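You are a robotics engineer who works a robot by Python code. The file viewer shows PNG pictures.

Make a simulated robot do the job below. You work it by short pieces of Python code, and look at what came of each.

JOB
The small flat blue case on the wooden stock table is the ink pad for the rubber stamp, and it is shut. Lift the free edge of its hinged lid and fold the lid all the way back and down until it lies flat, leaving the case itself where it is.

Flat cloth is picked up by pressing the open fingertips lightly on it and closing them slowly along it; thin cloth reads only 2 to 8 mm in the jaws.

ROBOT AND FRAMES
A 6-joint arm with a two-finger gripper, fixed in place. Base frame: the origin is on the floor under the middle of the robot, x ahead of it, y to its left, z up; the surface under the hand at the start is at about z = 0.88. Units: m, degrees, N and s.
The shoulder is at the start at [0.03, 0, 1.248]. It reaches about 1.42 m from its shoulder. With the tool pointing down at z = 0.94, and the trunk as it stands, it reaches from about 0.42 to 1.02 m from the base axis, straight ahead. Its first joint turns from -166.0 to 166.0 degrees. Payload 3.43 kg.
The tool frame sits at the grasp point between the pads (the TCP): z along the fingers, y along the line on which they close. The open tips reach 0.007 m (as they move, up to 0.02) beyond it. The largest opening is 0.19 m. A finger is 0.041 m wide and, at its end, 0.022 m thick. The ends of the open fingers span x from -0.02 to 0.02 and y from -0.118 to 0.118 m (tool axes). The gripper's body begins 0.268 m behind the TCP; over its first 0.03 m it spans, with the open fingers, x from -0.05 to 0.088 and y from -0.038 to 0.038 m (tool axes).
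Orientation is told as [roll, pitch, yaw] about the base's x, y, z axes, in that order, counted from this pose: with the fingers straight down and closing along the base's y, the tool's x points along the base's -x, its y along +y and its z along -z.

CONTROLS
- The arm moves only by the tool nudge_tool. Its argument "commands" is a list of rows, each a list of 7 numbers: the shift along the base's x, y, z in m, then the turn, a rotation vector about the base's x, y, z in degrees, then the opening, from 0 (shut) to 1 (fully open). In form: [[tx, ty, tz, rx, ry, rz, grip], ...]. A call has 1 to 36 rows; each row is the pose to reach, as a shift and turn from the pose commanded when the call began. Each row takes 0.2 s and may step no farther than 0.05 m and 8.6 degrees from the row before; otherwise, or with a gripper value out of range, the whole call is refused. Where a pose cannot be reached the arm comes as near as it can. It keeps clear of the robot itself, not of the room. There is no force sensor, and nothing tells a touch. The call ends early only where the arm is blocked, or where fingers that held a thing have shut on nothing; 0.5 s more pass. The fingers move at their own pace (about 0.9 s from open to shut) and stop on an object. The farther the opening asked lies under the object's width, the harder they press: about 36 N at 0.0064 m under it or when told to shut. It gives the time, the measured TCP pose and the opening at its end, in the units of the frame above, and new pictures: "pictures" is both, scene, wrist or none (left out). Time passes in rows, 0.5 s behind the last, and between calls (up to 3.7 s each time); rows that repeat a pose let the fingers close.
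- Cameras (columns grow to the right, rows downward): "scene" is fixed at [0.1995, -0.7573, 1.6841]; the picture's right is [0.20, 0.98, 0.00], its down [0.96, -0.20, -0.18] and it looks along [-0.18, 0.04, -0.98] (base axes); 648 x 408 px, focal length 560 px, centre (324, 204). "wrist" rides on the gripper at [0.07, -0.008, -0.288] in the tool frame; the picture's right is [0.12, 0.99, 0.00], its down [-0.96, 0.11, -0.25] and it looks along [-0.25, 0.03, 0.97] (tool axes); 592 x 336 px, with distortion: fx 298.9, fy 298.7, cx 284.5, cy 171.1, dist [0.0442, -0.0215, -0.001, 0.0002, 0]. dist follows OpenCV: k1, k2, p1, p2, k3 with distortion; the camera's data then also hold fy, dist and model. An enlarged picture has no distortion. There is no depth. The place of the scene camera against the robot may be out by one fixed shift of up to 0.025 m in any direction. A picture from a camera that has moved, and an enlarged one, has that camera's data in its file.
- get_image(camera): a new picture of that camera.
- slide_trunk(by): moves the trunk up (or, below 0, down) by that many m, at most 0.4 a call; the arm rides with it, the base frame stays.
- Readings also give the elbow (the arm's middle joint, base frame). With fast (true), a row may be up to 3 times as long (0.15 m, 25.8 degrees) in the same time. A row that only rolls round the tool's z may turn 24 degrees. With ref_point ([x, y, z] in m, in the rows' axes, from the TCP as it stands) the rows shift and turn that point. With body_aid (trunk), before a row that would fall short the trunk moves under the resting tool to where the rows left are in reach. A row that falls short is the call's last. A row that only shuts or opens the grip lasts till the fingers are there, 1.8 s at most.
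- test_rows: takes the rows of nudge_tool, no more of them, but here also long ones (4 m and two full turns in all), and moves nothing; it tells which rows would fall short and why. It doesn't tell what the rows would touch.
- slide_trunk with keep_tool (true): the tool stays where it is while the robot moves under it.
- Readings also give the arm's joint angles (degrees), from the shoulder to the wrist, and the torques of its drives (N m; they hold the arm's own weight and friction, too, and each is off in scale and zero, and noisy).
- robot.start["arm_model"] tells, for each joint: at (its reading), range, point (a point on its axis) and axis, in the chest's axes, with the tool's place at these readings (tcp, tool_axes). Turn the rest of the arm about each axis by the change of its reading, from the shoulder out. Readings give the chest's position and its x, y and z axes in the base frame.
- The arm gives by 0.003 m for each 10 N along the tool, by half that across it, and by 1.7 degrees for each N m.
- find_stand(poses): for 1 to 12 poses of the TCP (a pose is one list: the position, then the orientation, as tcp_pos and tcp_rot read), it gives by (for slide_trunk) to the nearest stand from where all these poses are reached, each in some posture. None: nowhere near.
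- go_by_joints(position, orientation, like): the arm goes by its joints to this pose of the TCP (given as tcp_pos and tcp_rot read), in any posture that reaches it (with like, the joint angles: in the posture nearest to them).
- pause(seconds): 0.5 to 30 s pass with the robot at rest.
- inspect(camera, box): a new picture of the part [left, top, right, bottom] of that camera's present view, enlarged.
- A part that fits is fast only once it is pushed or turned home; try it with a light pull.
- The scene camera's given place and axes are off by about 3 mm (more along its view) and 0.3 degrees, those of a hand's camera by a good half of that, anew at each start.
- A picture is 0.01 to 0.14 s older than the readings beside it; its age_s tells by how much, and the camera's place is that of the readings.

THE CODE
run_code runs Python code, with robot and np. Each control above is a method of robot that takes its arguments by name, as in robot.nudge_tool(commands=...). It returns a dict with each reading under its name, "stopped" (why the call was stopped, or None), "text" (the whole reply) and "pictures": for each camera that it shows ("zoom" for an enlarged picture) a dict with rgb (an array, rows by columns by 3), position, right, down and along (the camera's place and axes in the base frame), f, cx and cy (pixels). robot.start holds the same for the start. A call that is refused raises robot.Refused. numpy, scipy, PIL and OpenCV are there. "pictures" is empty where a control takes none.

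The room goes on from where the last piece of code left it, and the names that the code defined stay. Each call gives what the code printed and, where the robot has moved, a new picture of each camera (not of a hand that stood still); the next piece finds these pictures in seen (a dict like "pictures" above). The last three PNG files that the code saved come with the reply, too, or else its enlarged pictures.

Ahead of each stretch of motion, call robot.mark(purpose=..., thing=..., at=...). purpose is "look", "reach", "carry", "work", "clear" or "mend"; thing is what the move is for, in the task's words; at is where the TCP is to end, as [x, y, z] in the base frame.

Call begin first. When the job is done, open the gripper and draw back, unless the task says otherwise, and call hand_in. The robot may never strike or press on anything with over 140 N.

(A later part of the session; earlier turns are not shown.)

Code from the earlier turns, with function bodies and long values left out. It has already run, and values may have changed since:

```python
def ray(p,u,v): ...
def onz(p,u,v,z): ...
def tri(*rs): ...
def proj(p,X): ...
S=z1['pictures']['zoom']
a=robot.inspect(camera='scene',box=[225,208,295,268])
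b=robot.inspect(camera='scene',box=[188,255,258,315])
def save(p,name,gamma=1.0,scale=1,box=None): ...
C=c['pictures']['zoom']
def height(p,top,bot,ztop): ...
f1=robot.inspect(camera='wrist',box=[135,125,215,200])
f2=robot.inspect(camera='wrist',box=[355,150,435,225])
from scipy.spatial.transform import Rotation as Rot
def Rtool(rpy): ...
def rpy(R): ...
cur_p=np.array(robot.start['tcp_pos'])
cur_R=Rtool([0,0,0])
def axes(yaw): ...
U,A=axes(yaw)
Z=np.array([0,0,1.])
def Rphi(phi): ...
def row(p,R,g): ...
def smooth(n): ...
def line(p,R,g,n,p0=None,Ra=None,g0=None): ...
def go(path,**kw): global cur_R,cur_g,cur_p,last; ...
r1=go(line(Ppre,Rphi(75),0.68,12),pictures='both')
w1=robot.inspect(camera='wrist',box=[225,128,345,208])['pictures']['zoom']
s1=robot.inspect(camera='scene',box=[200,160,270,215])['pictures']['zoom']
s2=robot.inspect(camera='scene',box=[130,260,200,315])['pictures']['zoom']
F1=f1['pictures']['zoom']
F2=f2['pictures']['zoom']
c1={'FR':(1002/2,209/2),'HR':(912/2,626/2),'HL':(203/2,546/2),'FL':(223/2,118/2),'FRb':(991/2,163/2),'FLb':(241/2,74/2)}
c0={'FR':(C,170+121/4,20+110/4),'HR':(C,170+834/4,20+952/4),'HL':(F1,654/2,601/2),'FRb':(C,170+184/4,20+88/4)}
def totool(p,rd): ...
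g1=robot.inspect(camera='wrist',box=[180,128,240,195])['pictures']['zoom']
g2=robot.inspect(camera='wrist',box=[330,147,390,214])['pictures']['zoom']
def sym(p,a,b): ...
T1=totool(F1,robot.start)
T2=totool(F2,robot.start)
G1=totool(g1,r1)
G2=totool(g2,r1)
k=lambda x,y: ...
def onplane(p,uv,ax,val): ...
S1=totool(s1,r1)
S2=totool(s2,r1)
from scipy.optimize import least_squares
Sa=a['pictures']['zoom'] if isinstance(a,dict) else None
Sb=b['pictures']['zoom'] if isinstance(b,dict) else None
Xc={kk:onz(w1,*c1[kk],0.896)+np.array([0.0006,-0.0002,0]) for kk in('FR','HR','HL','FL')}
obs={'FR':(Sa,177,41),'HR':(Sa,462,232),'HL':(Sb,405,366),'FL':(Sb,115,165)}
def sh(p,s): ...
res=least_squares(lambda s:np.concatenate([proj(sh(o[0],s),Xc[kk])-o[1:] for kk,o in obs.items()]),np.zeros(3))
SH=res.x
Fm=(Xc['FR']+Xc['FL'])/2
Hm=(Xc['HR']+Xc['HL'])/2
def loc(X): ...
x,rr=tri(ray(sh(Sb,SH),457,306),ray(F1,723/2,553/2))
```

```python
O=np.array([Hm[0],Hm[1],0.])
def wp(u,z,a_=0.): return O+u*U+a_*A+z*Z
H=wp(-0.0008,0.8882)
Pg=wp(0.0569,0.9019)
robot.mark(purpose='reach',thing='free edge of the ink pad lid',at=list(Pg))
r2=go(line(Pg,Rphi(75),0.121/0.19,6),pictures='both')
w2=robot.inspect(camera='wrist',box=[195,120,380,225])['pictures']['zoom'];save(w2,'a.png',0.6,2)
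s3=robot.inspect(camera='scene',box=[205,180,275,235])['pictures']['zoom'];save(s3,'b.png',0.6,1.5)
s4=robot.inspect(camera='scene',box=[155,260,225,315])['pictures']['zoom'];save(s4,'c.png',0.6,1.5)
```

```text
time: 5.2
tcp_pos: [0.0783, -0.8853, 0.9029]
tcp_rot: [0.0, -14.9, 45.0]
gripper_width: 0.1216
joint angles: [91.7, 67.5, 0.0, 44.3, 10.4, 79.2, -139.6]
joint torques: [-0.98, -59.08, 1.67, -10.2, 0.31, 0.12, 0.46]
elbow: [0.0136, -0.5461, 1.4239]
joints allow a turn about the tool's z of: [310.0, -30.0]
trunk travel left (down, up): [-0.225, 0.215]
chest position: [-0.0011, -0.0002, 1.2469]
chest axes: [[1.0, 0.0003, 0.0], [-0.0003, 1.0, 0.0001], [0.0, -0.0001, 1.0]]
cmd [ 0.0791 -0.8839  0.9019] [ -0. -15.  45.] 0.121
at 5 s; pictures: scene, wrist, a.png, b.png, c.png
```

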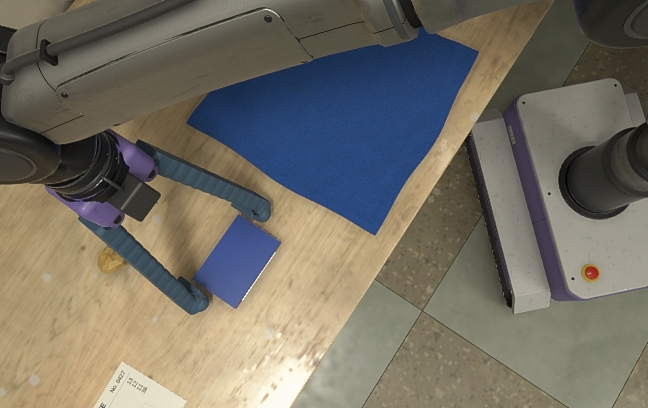

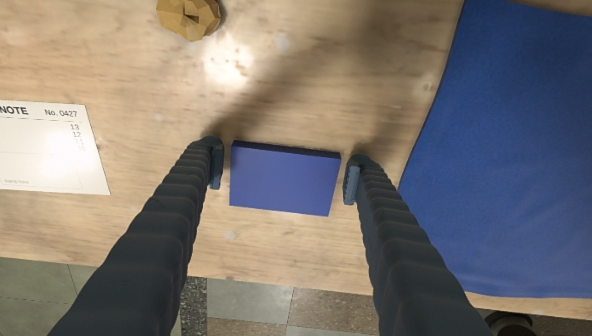

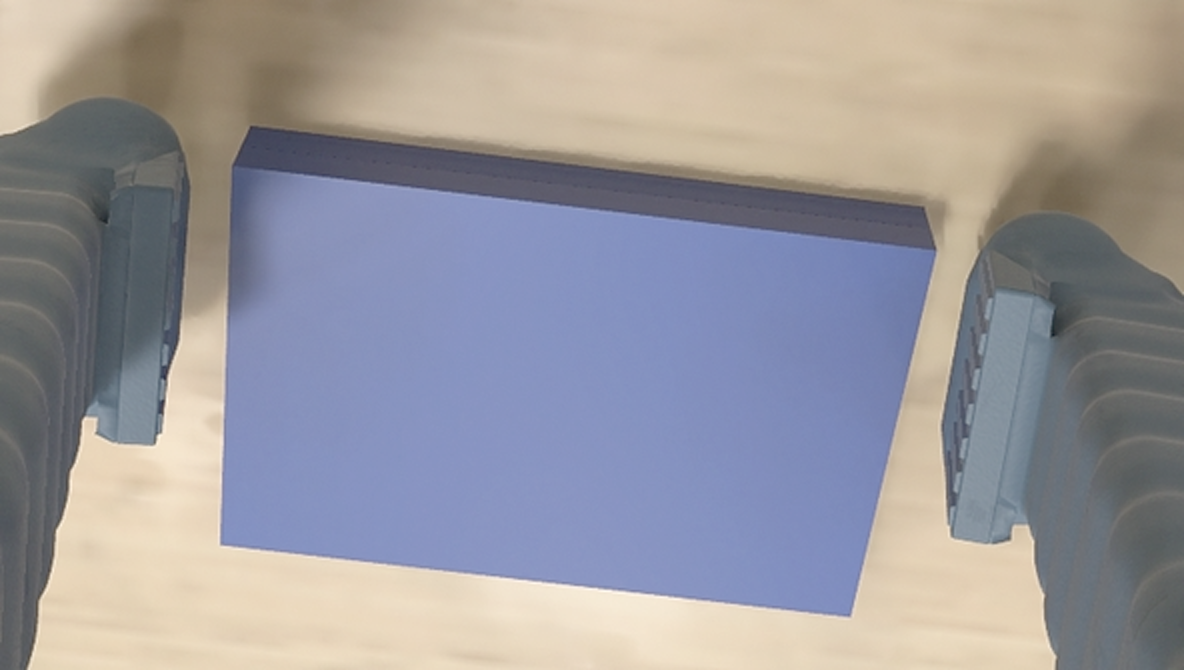

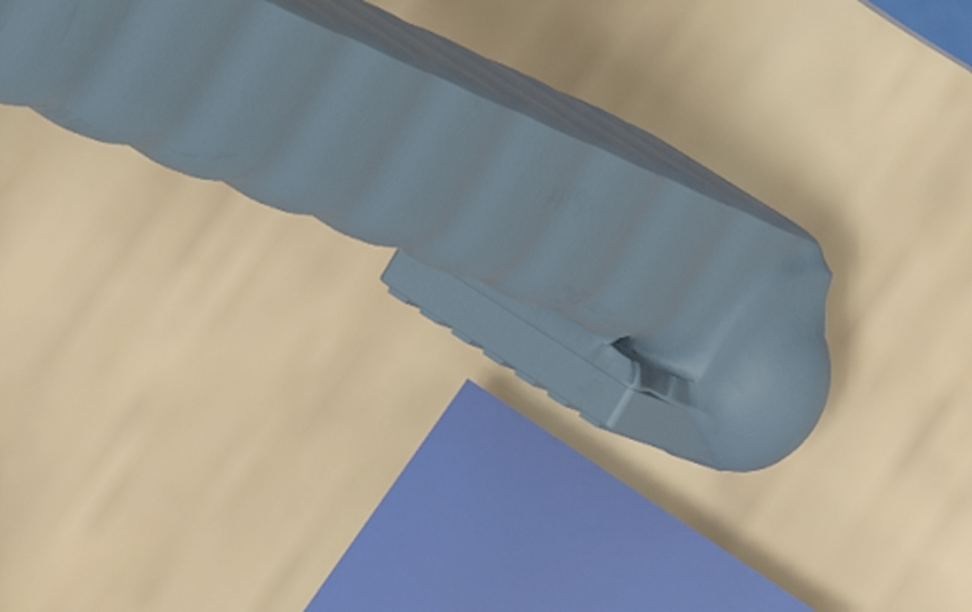

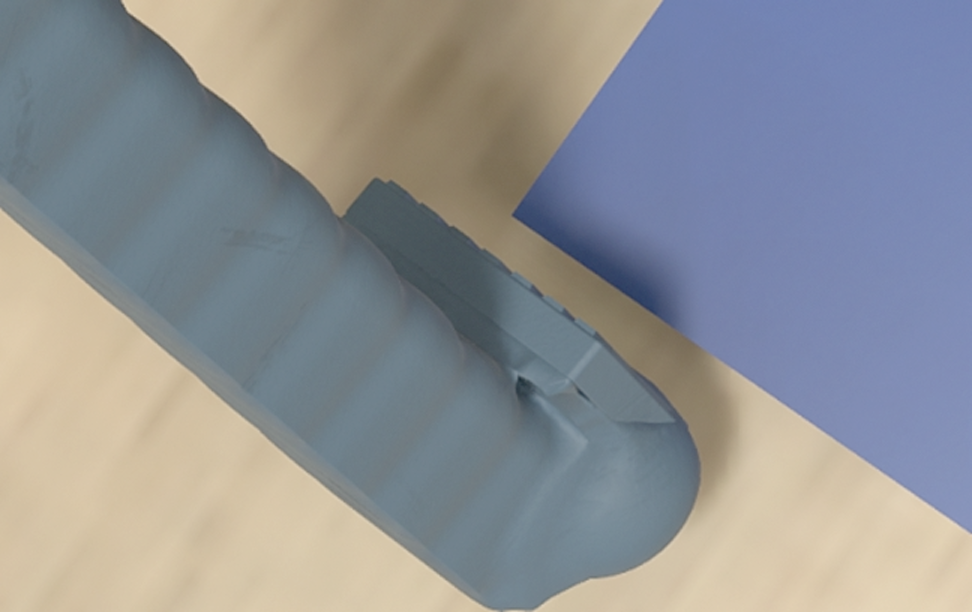

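```python
def edge3d(p,l,r,L=0.110):
    # two ends of an edge of length L parallel to tool y; p in tool frame
    o,dl=ray(p,*l);o,dr=ray(p,*r)
    x,rr=tri((o,dl),(o-np.array([0,L,0]),dr));return x+np.array([0,L/2,0]),rr[0]
W2=totool(w2,r2)
ft=edge3d(W2,(233/2,166/2),(936/2,250/2));fb=edge3d(W2,(251/2,126/2),(924/2,207/2));ht=edge3d(W2,(220/2,545/2),(851/2,617/2))
print(ft,fb,ht)
for e_ in (ft,fb,ht): print(loc(np.array(r2['tcp_pos'])+Rtool(r2['tcp_rot'])@e_[0]))
print(sym(W2,(187/2,192/2),(178/2,343/2)),sym(W2,(966/2,285/2),(941/2,428/2)))
```

```text
(array([0.0146, 0.0018, 0.0023]), np.float64(9.945083715496898e-05)) (array([0.0187, 0.0019, 0.0169]), np.float64(0.00011356737446650426)) (array([-0.0549,  0.0017,  0.0197]), np.float64(0.00010321414333733269))
[0.072  0.0014 0.8969]
[0.0722 0.0014 0.8818]
[0.0004 0.0013 0.898 ]
(array([ 0.0118, -0.0581, -0.0073]), [np.float64(0.00011525097549464423), np.float64(0.00011525097549466295)]) (array([ 0.0114,  0.0603, -0.0069]), [np.float64(2.3485774044482643e-06), np.float64(2.3485774044561044e-06)])
at 5 s; pictures: none, as the robot has not moved
```

```python
Pg=wp(0.0556,0.9011,0.0005)
robot.mark(purpose='reach',thing='free edge of the ink pad lid',at=list(Pg))
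g=0.107/0.19
r3=go([(Pg,Rphi(75),0.115/0.19),(Pg,Rphi(75),g),(Pg,Rphi(75),g)],pictures='both')
w3=robot.inspect(camera='wrist',box=[195,120,380,225])['pictures']['zoom'];save(w3,'a.png',0.6,2)
s3=robot.inspect(camera='scene',box=[165,185,305,320])['pictures']['zoom'];save(s3,'b.png',0.6,2)
```

```text
time: 6.0
tcp_pos: [0.0773, -0.8826, 0.903]
tcp_rot: [0.0, -14.9, 45.0]
gripper_width: 0.1102
joint angles: [91.7, 67.3, 0.0, 45.0, 10.4, 78.8, -139.6]
joint torques: [-0.72, -55.43, 0.12, -8.1, 0.41, 0.21, 0.51]
elbow: [0.0135, -0.5436, 1.4265]
joints allow a turn about the tool's z of: [310.0, -30.0]
trunk travel left (down, up): [-0.225, 0.215]
chest position: [-0.001, -0.0001, 1.2469]
chest axes: [[1.0, 0.0002, 0.0], [-0.0002, 1.0, 0.0], [0.0, 0.0, 1.0]]
cmd [ 0.0797 -0.8826  0.9011] [ -0. -15.  45.] 0.107
at 6 s; pictures: scene, wrist, a.png, b.png
```

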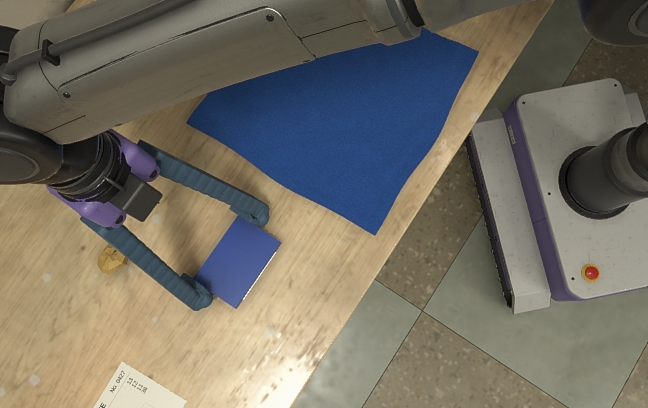

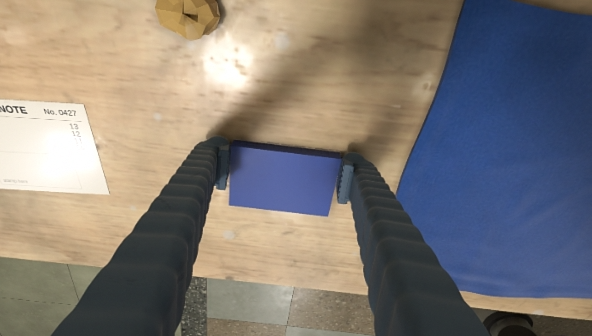

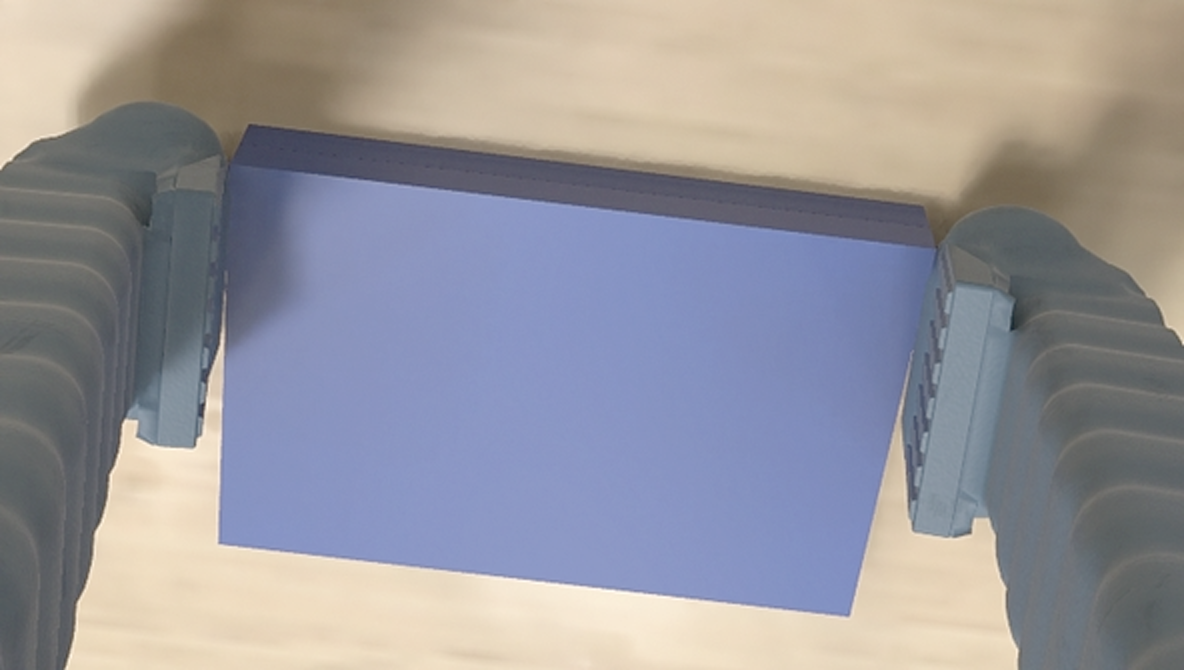

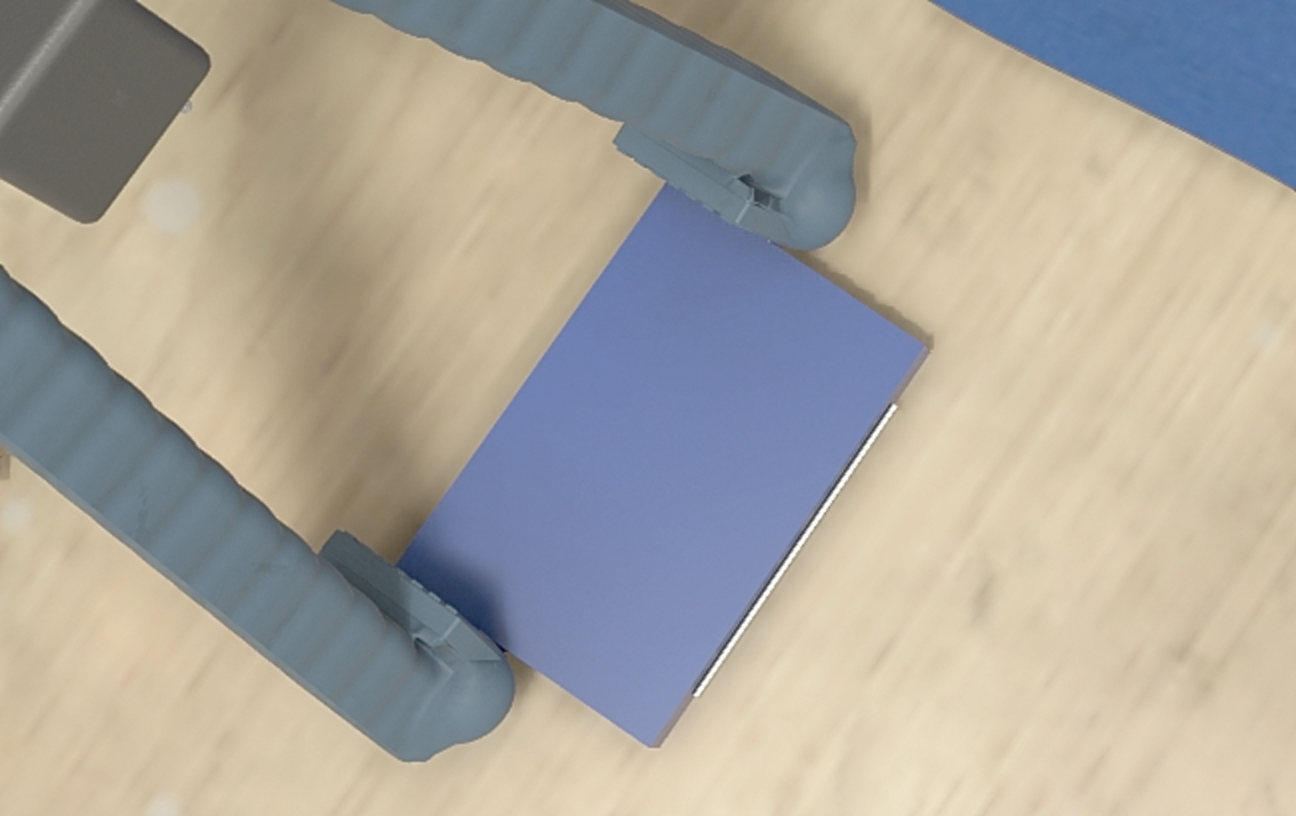

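```python
q=np.array([0.012,0,0.004])
P0=wp(0.0573,0.9024,0.0005)
Q0=P0+Rphi(75)@q
def arc(th,phi,Hh=None,Qq=None):
    Hh=H if Hh is None else Hh;Qq=Q0 if Qq is None else Qq
    Q=Hh+Rot.from_rotvec(A*np.radians(th)).apply(Qq-Hh)
    return (Q-Rphi(phi)@q,Rphi(phi),g)
path=[arc(t,75+f) for t,f in [(1.5,1.5),(5,5),(10,10),(16,15.5),(22,20.5),(27,24),(30,26)]]
robot.mark(purpose='work',thing='ink pad lid',at=list(path[-1][0]))
r4=go(path,pictures='both')
w4=robot.inspect(camera='wrist',box=[190,110,385,225])['pictures']['zoom'];save(w4,'a.png',0.6,2)
s4=robot.inspect(camera='scene',box=[165,185,305,320])['pictures']['zoom'];save(s4,'b.png',0.6,2)
```

```text
time: 7.9
tcp_pos: [0.0884, -0.8747, 0.9326]
tcp_rot: [0.0, 11.1, 44.9]
gripper_width: 0.1102
joint angles: [82.0, 50.0, 0.0, 79.7, -12.8, 44.3, -118.2]
joint torques: [0.35, -51.45, 0.63, -8.18, -0.3, -0.24, 0.47]
elbow: [0.0952, -0.4608, 1.5818]
joints allow a turn about the tool's z of: [290.0, -50.0]
trunk travel left (down, up): [-0.225, 0.215]
chest position: [-0.0009, -0.0003, 1.2468]
chest axes: [[1.0, 0.0001, -0.0002], [-0.0001, 1.0, 0.0003], [0.0002, -0.0003, 1.0]]
cmd [ 0.0889 -0.8734  0.9304] [ 0. 11. 45.] 0.107
at 8 s; pictures: scene, wrist, a.png, b.png
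```

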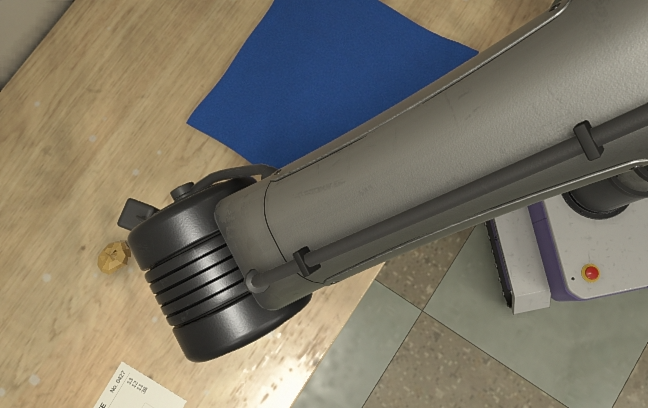

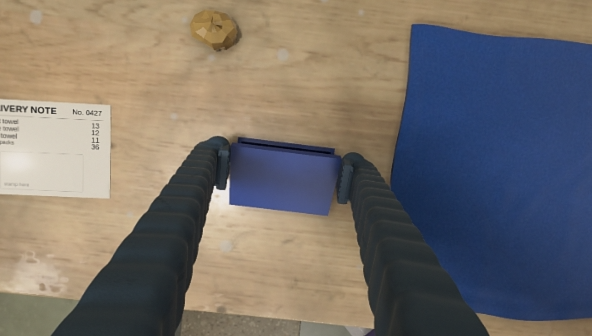

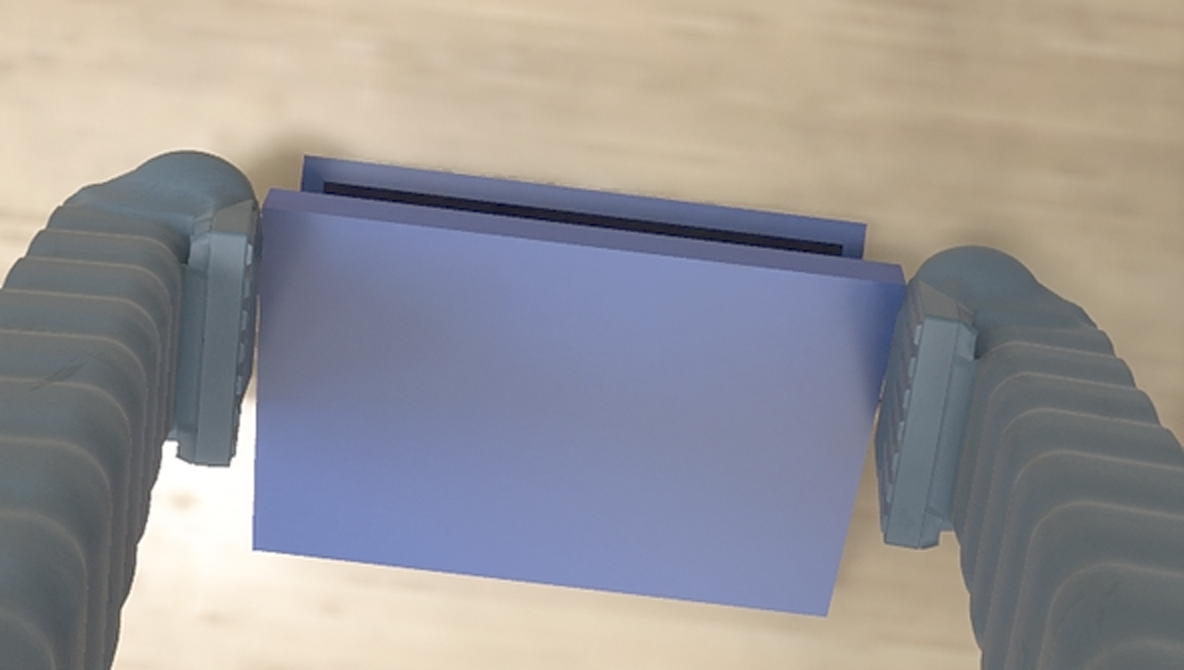

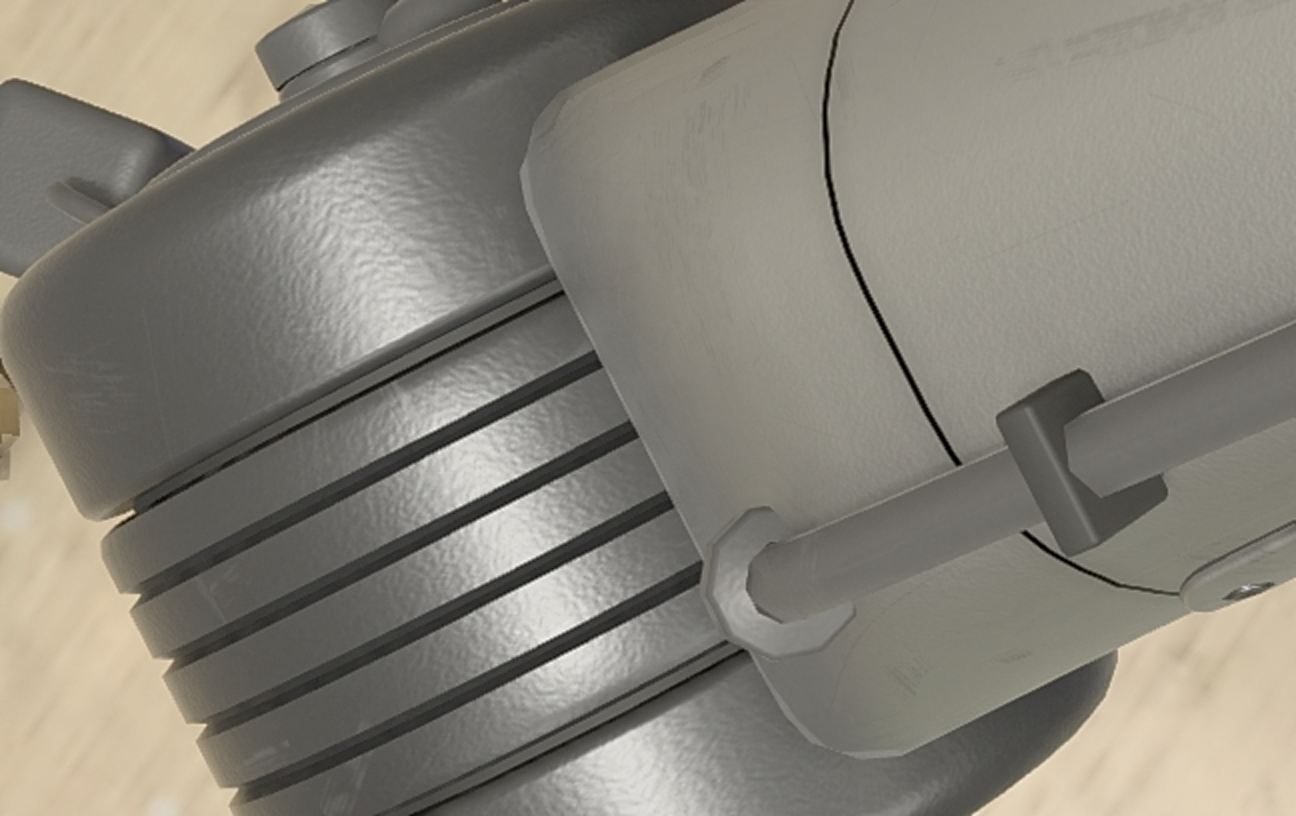

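```python
def meas(w,rd,pts):
    Wt=totool(w,rd);out={}
    for n,(l,r) in pts.items():
        e_,rr=edge3d(Wt,np.array(l)/2,np.array(r)/2)
        out[n]=e_
        print(n,'tool',e_,round(rr,4),'case',loc(np.array(rd['tcp_pos'])+Rtool(rd['tcp_rot'])@e_))
    return out
m3=meas(w3,r3,{'ft':((231,164),(935,249)),'ht':((218,544),(850,617))})
m4=meas(w4,r4,{'ft':((263,208),(905,285)),'fs':((271,189),(900,265)),'ht':((253,549),(827,617)),'base':((304,155),(866,224))})
for m in (m3,m4):
    dd=m['ht']-m['ft'];print(np.degrees(np.arctan2(dd[2],-dd[0])),np.linalg.norm(dd))
```

```text
ft tool [ 0.0146 -0.0008  0.003 ] 0.0002 case [0.0706 0.0014 0.8963]
ht tool [-0.0549 -0.0011  0.0205] 0.0002 case [-0.0011  0.0011  0.8973]
ft tool [0.0166 0.0001 0.005 ] 0.0002 case [0.0611 0.0001 0.9309]
fs tool [0.0188 0.0002 0.0118] 0.0002 case [0.0645 0.0001 0.9246]
ht tool [-0.0525  0.      0.0238] 0.0004 case [-0.0031 -0.0001  0.8992]
base tool [0.0195 0.0002 0.0491] 0.0003 case [0.0724 0.0002 0.8881]
14.098131740305805 0.07162324114626382
15.20672745591152 0.07159047223271177
at 8 s; pictures: none, as the robot has not moved
```

```python
CT={k_:np.mean([totool(w,r)[k_] for w,r in((F1,robot.start),(w1,r1),(w2,r2),(w3,r3),(w4,r4))],axis=0) for k_ in('position','right','down','along')}
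print(CT)
def meas(w,rd,pts):
    Wt=dict(w);Wt.update(CT);out={}
    for n,(l,r) in pts.items():
        e_,rr=edge3d(Wt,np.array(l)/2,np.array(r)/2)
        out[n]=e_
        print(n,'tool',e_,round(rr,4),'case',loc(np.array(rd['tcp_pos'])+Rtool(rd['tcp_rot'])@e_))
    return out
m3=meas(w3,r3,{'ft':((231,164),(935,249)),'ht':((218,544),(850,617))})
m4=meas(w4,r4,{'ft':((263,208),(905,285)),'fs':((271,189),(900,265)),'ht':((253,549),(827,617)),'base':((304,155),(866,224))})
Hl=H-0.001*Z;Ql=Q0-0.001*Z
tf=[(31,29),(34,33),(39,38)]+[(t,t-1) for t in (45,51,57,63,69,75,81,87,92,96,98)]
path=[arc(t,75+f,Hl,Ql) for t,f in tf]
rows=[[float(x) for x in row(*q_)] for q_ in path]
tt=robot.test_rows(commands=rows)['text'];print(tt)
if tt.startswith('every'):
    robot.mark(purpose='work',thing='ink pad lid',at=list(path[-1][0]))
    r5=go(path,pictures='both')
    w5=robot.inspect(camera='wrist',box=[190,110,385,235])['pictures']['zoom'];save(w5,'a.png',0.6,2)
    s5=robot.inspect(camera='scene',box=[180,200,330,335])['pictures']['zoom'];save(s5,'b.png',0.6,2)
```

```text
{'position': array([ 0.0705, -0.0083, -0.2882]), 'right': array([0.1185, 0.9929, 0.0004]), 'down': array([-0.9621,  0.115 , -0.2472]), 'along': array([-0.2456,  0.0289,  0.9689])}
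ft tool [0.0158 0.     0.0028] 0.0002 case [0.0719 0.0022 0.8962]
ht tool [-0.0536 -0.0001  0.0202] 0.0002 case [0.0002 0.0021 0.8973]
ft tool [0.0158 0.0001 0.0033] 0.0001 case [0.0599 0.     0.9324]
fs tool [0.0179 0.0001 0.0101] 0.0002 case [0.0634 0.0001 0.9261]
ht tool [-0.0533  0.      0.0221] 0.0004 case [-0.0043 -0.0001  0.9007]
base tool [0.0186 0.0001 0.0474] 0.0002 case [0.0713 0.0001 0.8896]
every row is in reach
time: 11.8
tcp_pos: [0.1343, -0.8266, 0.946]
tcp_rot: [1.0, 82.0, 46.0]
gripper_width: 0.1102
joint angles: [53.7, 68.1, 0.0, 101.8, -97.2, 80.7, -10.2]
joint torques: [0.75, -50.94, 0.48, -0.68, -0.49, 1.83, 0.4]
elbow: [0.3534, -0.4407, 1.4203]
joints allow a turn about the tool's z of: [180.0, -160.0]
trunk travel left (down, up): [-0.225, 0.215]
chest position: [-0.0005, -0.0002, 1.2469]
chest axes: [[1.0, -0.0001, -0.0005], [0.0001, 1.0, 0.0001], [0.0005, -0.0001, 1.0]]
cmd [ 0.1354 -0.8269  0.9429] [ 0. 82. 45.] 0.107
at 12 s; pictures: scene, wrist, a.png, b.png
```

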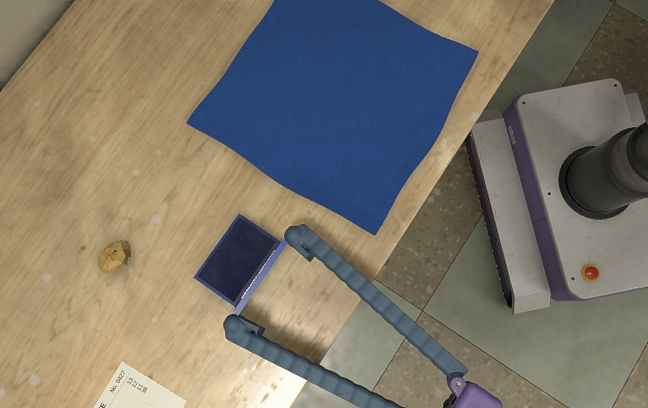

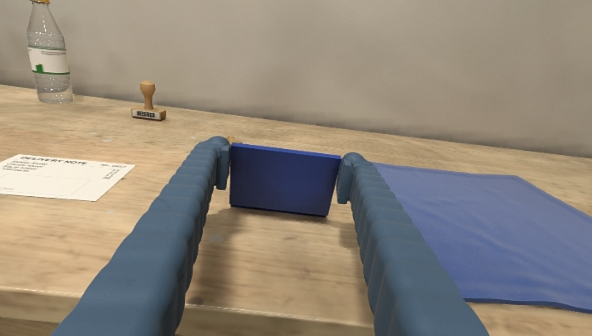

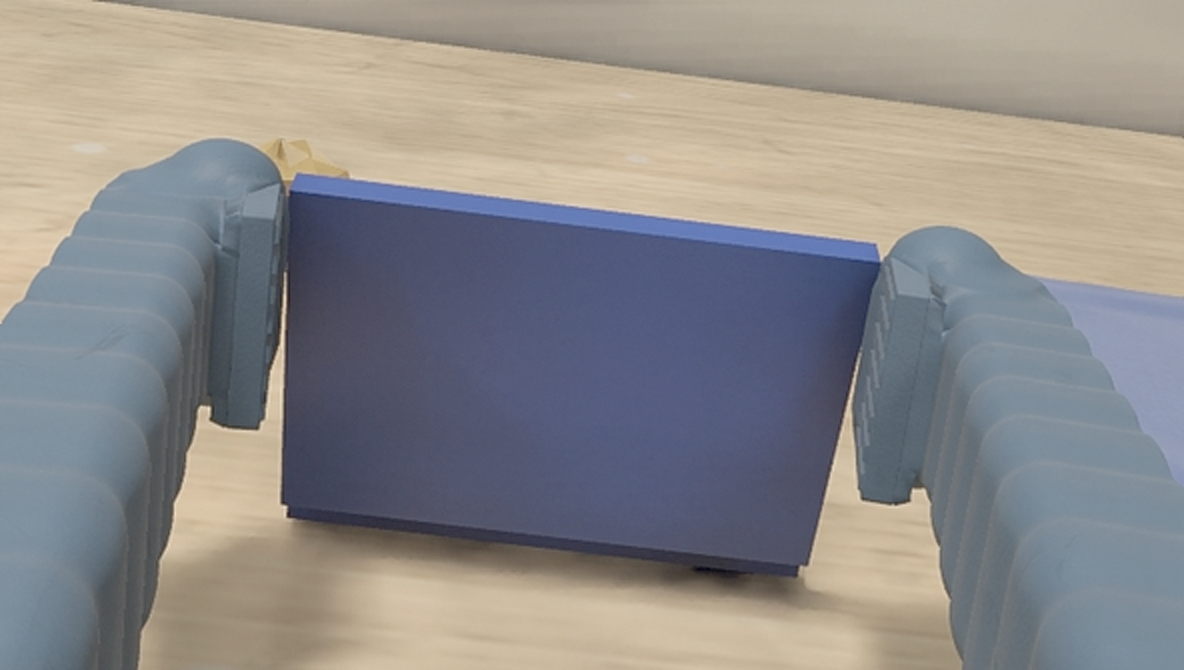

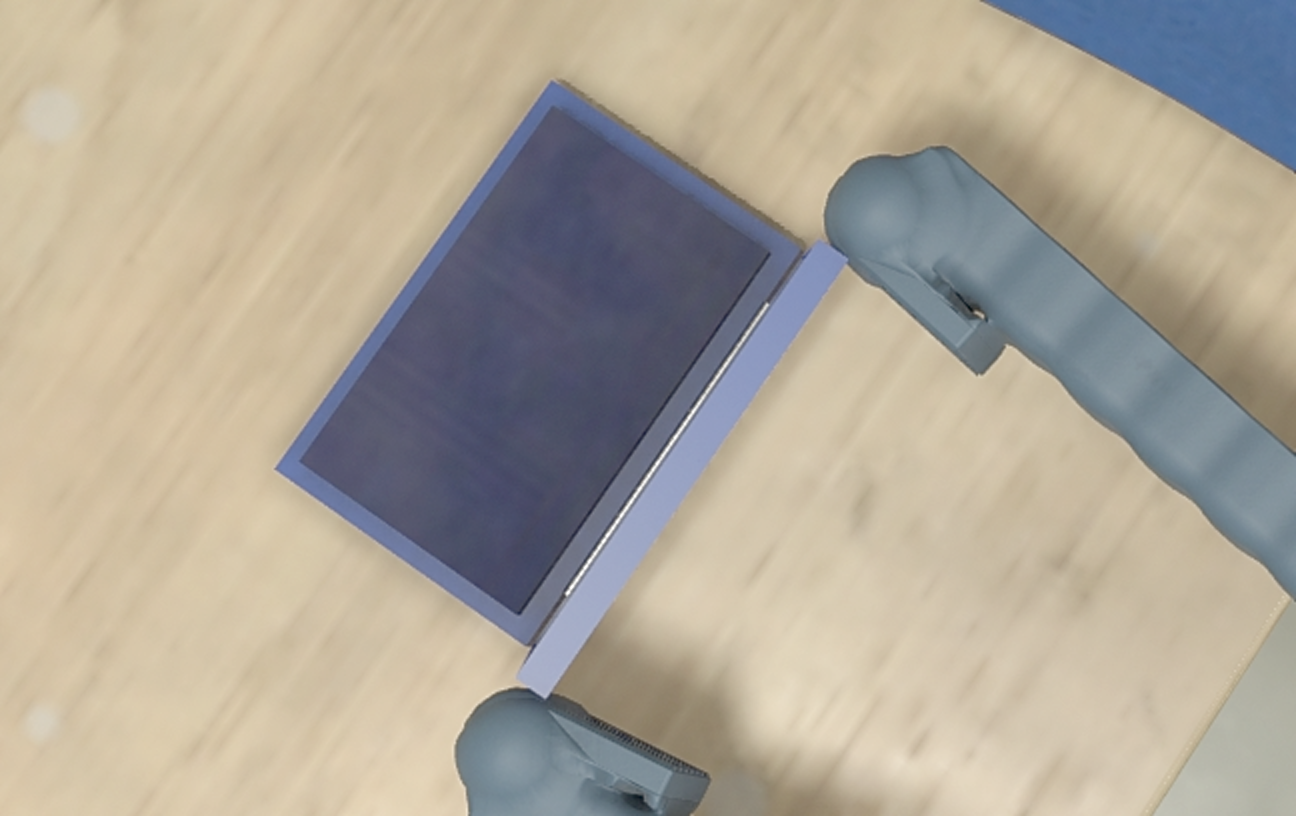

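```python
m5=meas(w5,r5,{'ft':((289,192),(881,262)),'fs':((296,173),(877,244)),'ht':((280,504),(808,567)),'basebot':((287,517),(798,577))})
s5c=sh(s5,SH)
for n,uv in {'FR':(554,81),'HR':(803,250),'HL':(529,645),'FL':(275,468)}.items(): print(n,loc(onz(s5c,uv[0]/2,uv[1]/2,0.888)))
for uv in [(848,260),(820,240),(546,698),(518,678)]: print(loc(onz(s5c,uv[0]/2,uv[1]/2,0.961)))
print(loc(np.array(r5['tcp_pos'])),loc(cur_p))
zz=robot.inspect(camera='wrist',box=[280,195,350,235])['pictures']['zoom'];save(zz,'a.png',0.6,2)
zz=robot.inspect(camera='scene',box=[265,215,335,270])['pictures']['zoom'];save(zz,'b.png',0.6,1.5)
```

```text
ft tool [0.0158 0.0002 0.0028] 0.0 case [-0.0177  0.0016  0.9613]
fs tool [0.0182 0.0002 0.009 ] 0.0002 case [-0.0112  0.0016  0.9628]
ht tool [-0.0532  0.      0.0222] 0.0004 case [-0.008   0.0016  0.8902]
basebot tool [-0.0597  0.0002  0.032 ] 0.0003 case [0.0008 0.0019 0.8824]
FR [0.073  0.0571 0.888 ]
HR [0.0012 0.0565 0.888 ]
HL [ 0.0022 -0.0533  0.888 ]
FL [ 0.0745 -0.0529  0.888 ]
[-0.0175  0.0559  0.961 ]
[-0.0101  0.0562  0.961 ]
[-0.0165 -0.0542  0.961 ]
[-0.0094 -0.0541  0.961 ]
[-0.0226  0.0015  0.946 ] [-0.0231  0.0005  0.9429]
at 12 s; pictures: a.png, b.png
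```

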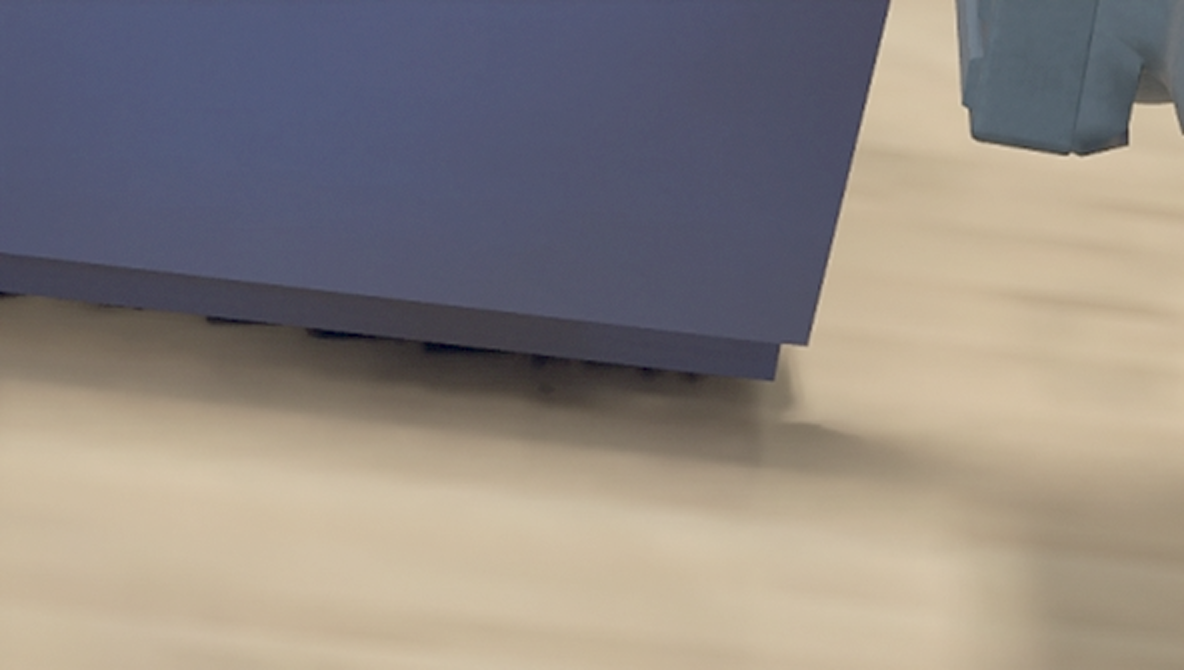

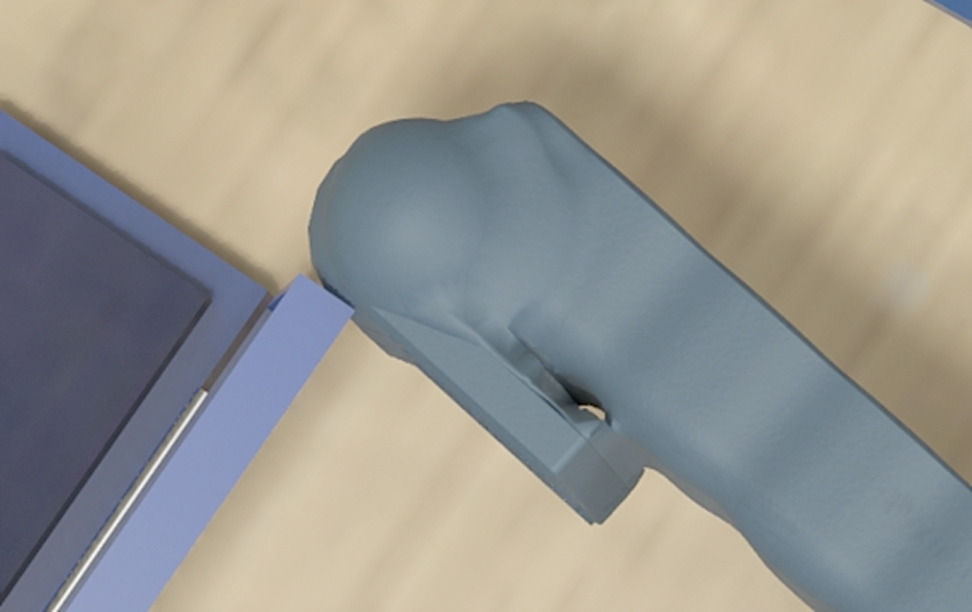

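```python
q=np.array([0.0135,0,0.004])
Qn=loc(cur_p+cur_R@q);print(Qn)
def down(psi,phi,hu=-0.0007,hz=0.8858,r=0.0700):
    Q=wp(hu+r*np.cos(np.radians(psi)),hz+r*np.sin(np.radians(psi)),0.0005)
    return (Q-Rphi(phi)@q,Rphi(phi),g)
def clear(p,R): return min((p+R@np.array([x,0,z_]))[2] for x,z_ in[(-0.0205,0.017),(0.0205,0.017),(-0.025,0.006),(0.025,0.006)])-0.878
path=[down(*x) for x in [(106,172),(110,171.7),(115,171),(121,169.5),(127,167),(133,163.5),(138,160),(142,156.5),(144,154.5)]]
for p_ in path: print(loc(p_[0]),loc(p_[0]+p_[1]@q),round(clear(*p_[:2]),4))
robot.mark(purpose='work',thing='ink pad lid',at=list(path[-1][0]))
r6=go(path,pictures='both')
w6=robot.inspect(camera='wrist',box=[190,90,385,215])['pictures']['zoom'];save(w6,'a.png',0.6,2)
s6=robot.inspect(camera='scene',box=[180,205,345,360])['pictures']['zoom'];save(s6,'b.png',0.6,2)
```

```text
[-0.0173  0.0005  0.9557]
[-0.0258  0.0005  0.9403] [-0.02    0.0005  0.9531] 0.0367
[-0.0305  0.0005  0.9388] [-0.0246  0.0005  0.9516] 0.0352
[-0.0363  0.0005  0.9365] [-0.0303  0.0005  0.9492] 0.0329
[-0.0431  0.0005  0.9333] [-0.0368  0.0005  0.9458] 0.0296
[-0.0498  0.0005  0.9295] [-0.0428  0.0005  0.9417] 0.0257
[-0.0561  0.0005  0.9252] [-0.0484  0.0005  0.937 ] 0.0215
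[-0.0611  0.0005  0.9213] [-0.0527  0.0005  0.9326] 0.0178
[-0.0649  0.0005  0.9181] [-0.0559  0.0005  0.9289] 0.0145
[-0.0668  0.0005  0.9165] [-0.0573  0.0005  0.9269] 0.0127
time: 13.8
tcp_pos: [0.1647, -0.7957, 0.9181]
tcp_rot: [0.3, 64.5, 45.3]
gripper_width: 0.1102
joint angles: [53.0, 59.0, 0.0, 106.3, -90.7, 63.4, -16.5]
joint torques: [-0.08, -47.19, -0.12, -1.91, -0.41, 1.21, 0.47]
elbow: [0.3389, -0.4072, 1.504]
joints allow a turn about the tool's z of: [190.0, -150.0]
trunk travel left (down, up): [-0.225, 0.215]
chest position: [-0.0005, -0.0001, 1.2469]
chest axes: [[1.0, -0.0001, -0.0005], [0.0001, 1.0, 0.0001], [0.0005, -0.0001, 1.0]]
cmd [ 0.1662 -0.7961  0.9165] [ 0.  64.5 45. ] 0.107
at 14 s; pictures: scene, wrist, a.png, b.png
```

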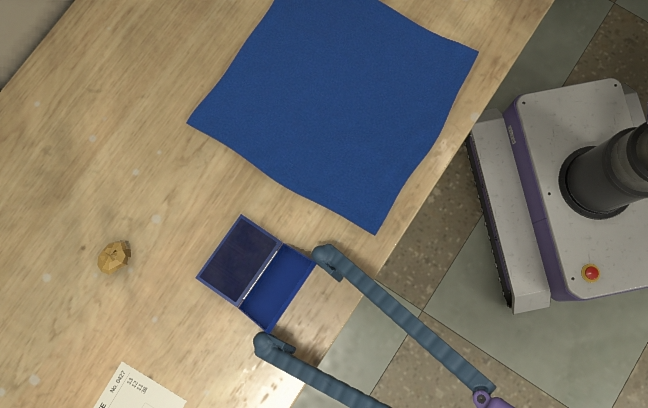

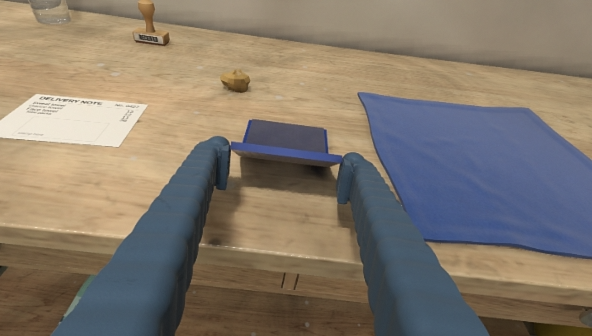

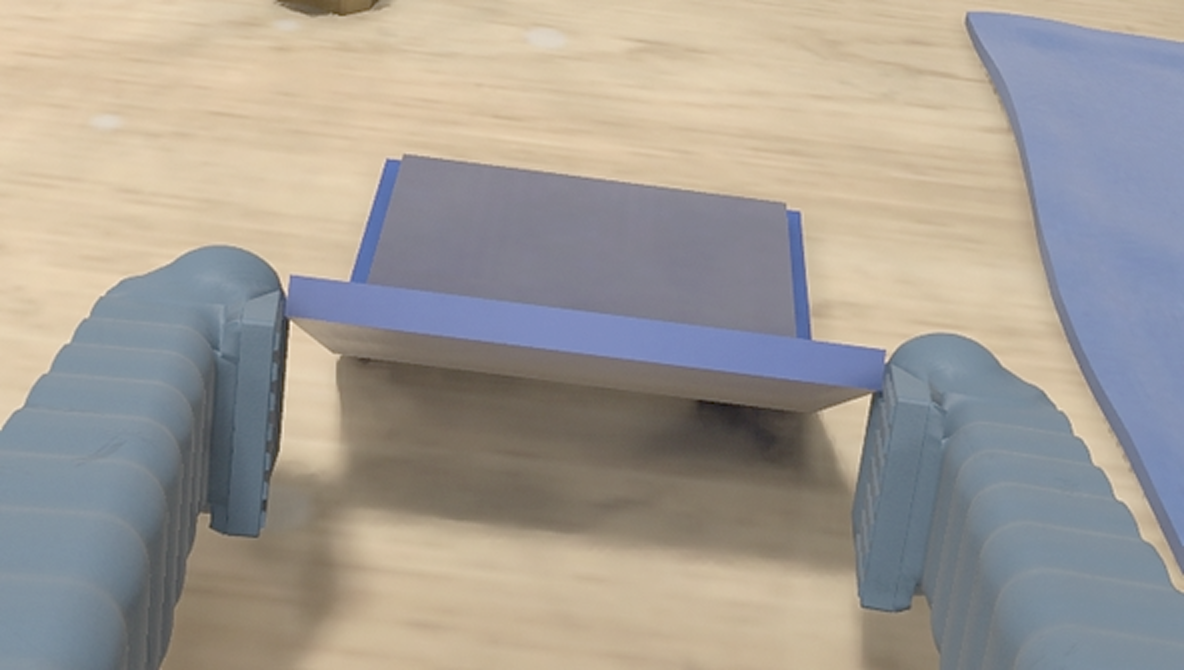

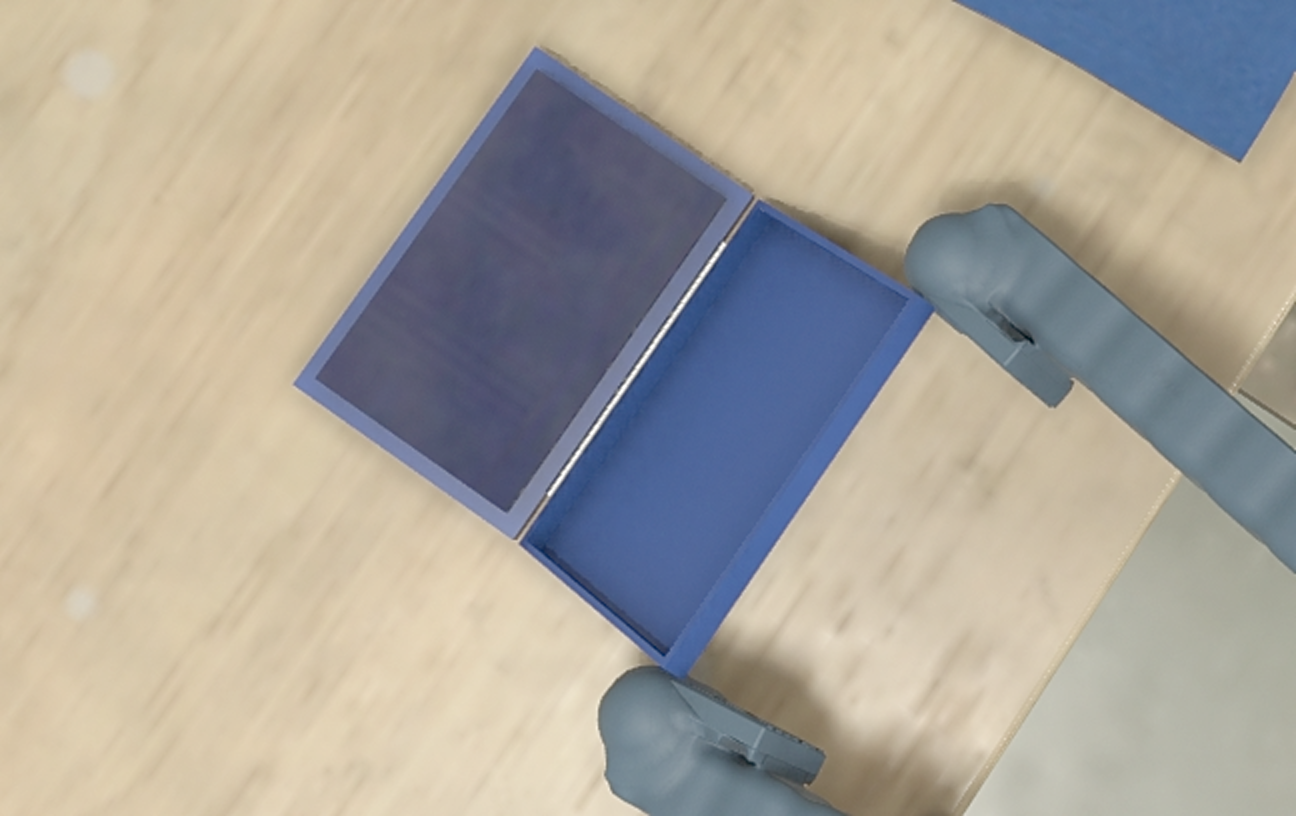

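```python
m6=meas(w6,r6,{'ft':((287,316),(881,390)),'fs':((290,276),(885,350)),'ht':((338,353),(816,412)),'base':((386,159),(801,211))})
s6c=sh(s6,SH)
for n,uv in {'FR':(537,46),'HR':(754,196),'HL':(516,539),'FL':(294,384)}.items(): print(n,loc(onz(s6c,uv[0]/2,uv[1]/2,0.888)))
print(loc(np.array(r6['tcp_pos'])),loc(cur_p),loc(cur_p+cur_R@m6['ft']))
```

```text
ft tool [0.0126 0.0004 0.0009] 0.0004 case [-0.0597  0.0022  0.9291]
fs tool [0.0198 0.0001 0.0022] 0.0003 case [-0.0554  0.0019  0.935 ]
ht tool [-0.0081  0.0015  0.0695] 0.0004 case [-0.0068  0.0034  0.8809]
base tool [0.0304 0.0013 0.1366] 0.0003 case [0.0704 0.0031 0.8868]
FR [0.0704 0.0583 0.888 ]
HR [-0.0018  0.057   0.888 ]
HL [-0.0007 -0.0525  0.888 ]
FL [ 0.0718 -0.0519  0.888 ]
[-0.066   0.0018  0.9181] [-0.0668  0.0005  0.9165] [-0.0605  0.0009  0.9275]
at 14 s; pictures: none, as the robot has not moved
```

```python
q=np.array([0.016,0,0.002])
Qn=loc(cur_p+cur_R@q);hz=0.8858;r=0.0715
hu=Qn[0]+np.sqrt(r*r-(Qn[2]-hz)**2);psi0=np.degrees(np.arctan2(Qn[2]-hz,Qn[0]-hu));print(Qn,hu,psi0)
from scipy.optimize import brentq
path=[]
for s in smooth(11):
    phi=154.5+(100-154.5)*s;cl=0.0127+(0.003-0.0127)*s
    psi=brentq(lambda x:clear(*down(x,phi,hu,hz,r)[:2])-cl,120,180)
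    path.append(down(psi,phi,hu,hz,r));print(round(psi,1),round(phi,1),loc(path[-1][0]))
robot.mark(purpose='work',thing='ink pad lid',at=list(path[-1][0]))
r7=go(path,pictures='both')
w7=robot.inspect(camera='wrist',box=[170,10,410,210])['pictures']['zoom'];save(w7,'a.png',0.6,2)
```

```text
[-0.0581  0.0005  0.9301] -0.0019077427784476159 141.75282065555797
142.0 153.2 [-0.0672  0.0005  0.9164]
142.9 149.8 [-0.0687  0.0005  0.9161]
144.5 144.5 [-0.071   0.0005  0.9155]
146.8 138.1 [-0.0739  0.0005  0.9144]
149.8 131.0 [-0.0771  0.0005  0.9128]
153.4 123.5 [-0.0803  0.0005  0.9107]
157.1 116.4 [-0.083   0.0005  0.9083]
160.8 110.0 [-0.0851  0.0005  0.9057]
163.9 104.7 [-0.0866  0.0005  0.9035]
166.0 101.3 [-0.0874  0.0005  0.9019]
166.8 100.0 [-0.0876  0.0005  0.9013]
time: 16.9
tcp_pos: [0.1793, -0.7809, 0.9028]
tcp_rot: [-0.1, 10.0, 44.9]
gripper_width: 0.1096
joint angles: [74.7, 46.1, 0.0, 93.4, -14.6, 36.3, -108.1]
joint torques: [-2.02, -47.2, 0.31, -5.92, -0.05, -0.36, 0.57]
elbow: [0.1488, -0.4233, 1.6141]
joints allow a turn about the tool's z of: [280.0, -60.0]
trunk travel left (down, up): [-0.225, 0.215]
chest position: [-0.0007, -0.0002, 1.2468]
chest axes: [[1.0, -0.0001, -0.0004], [0.0001, 1.0, 0.0001], [0.0004, -0.0001, 1.0]]
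cmd [ 0.181  -0.7813  0.9013] [ 0. 10. 45.] 0.107
at 17 s; pictures: scene, wrist, a.png
```

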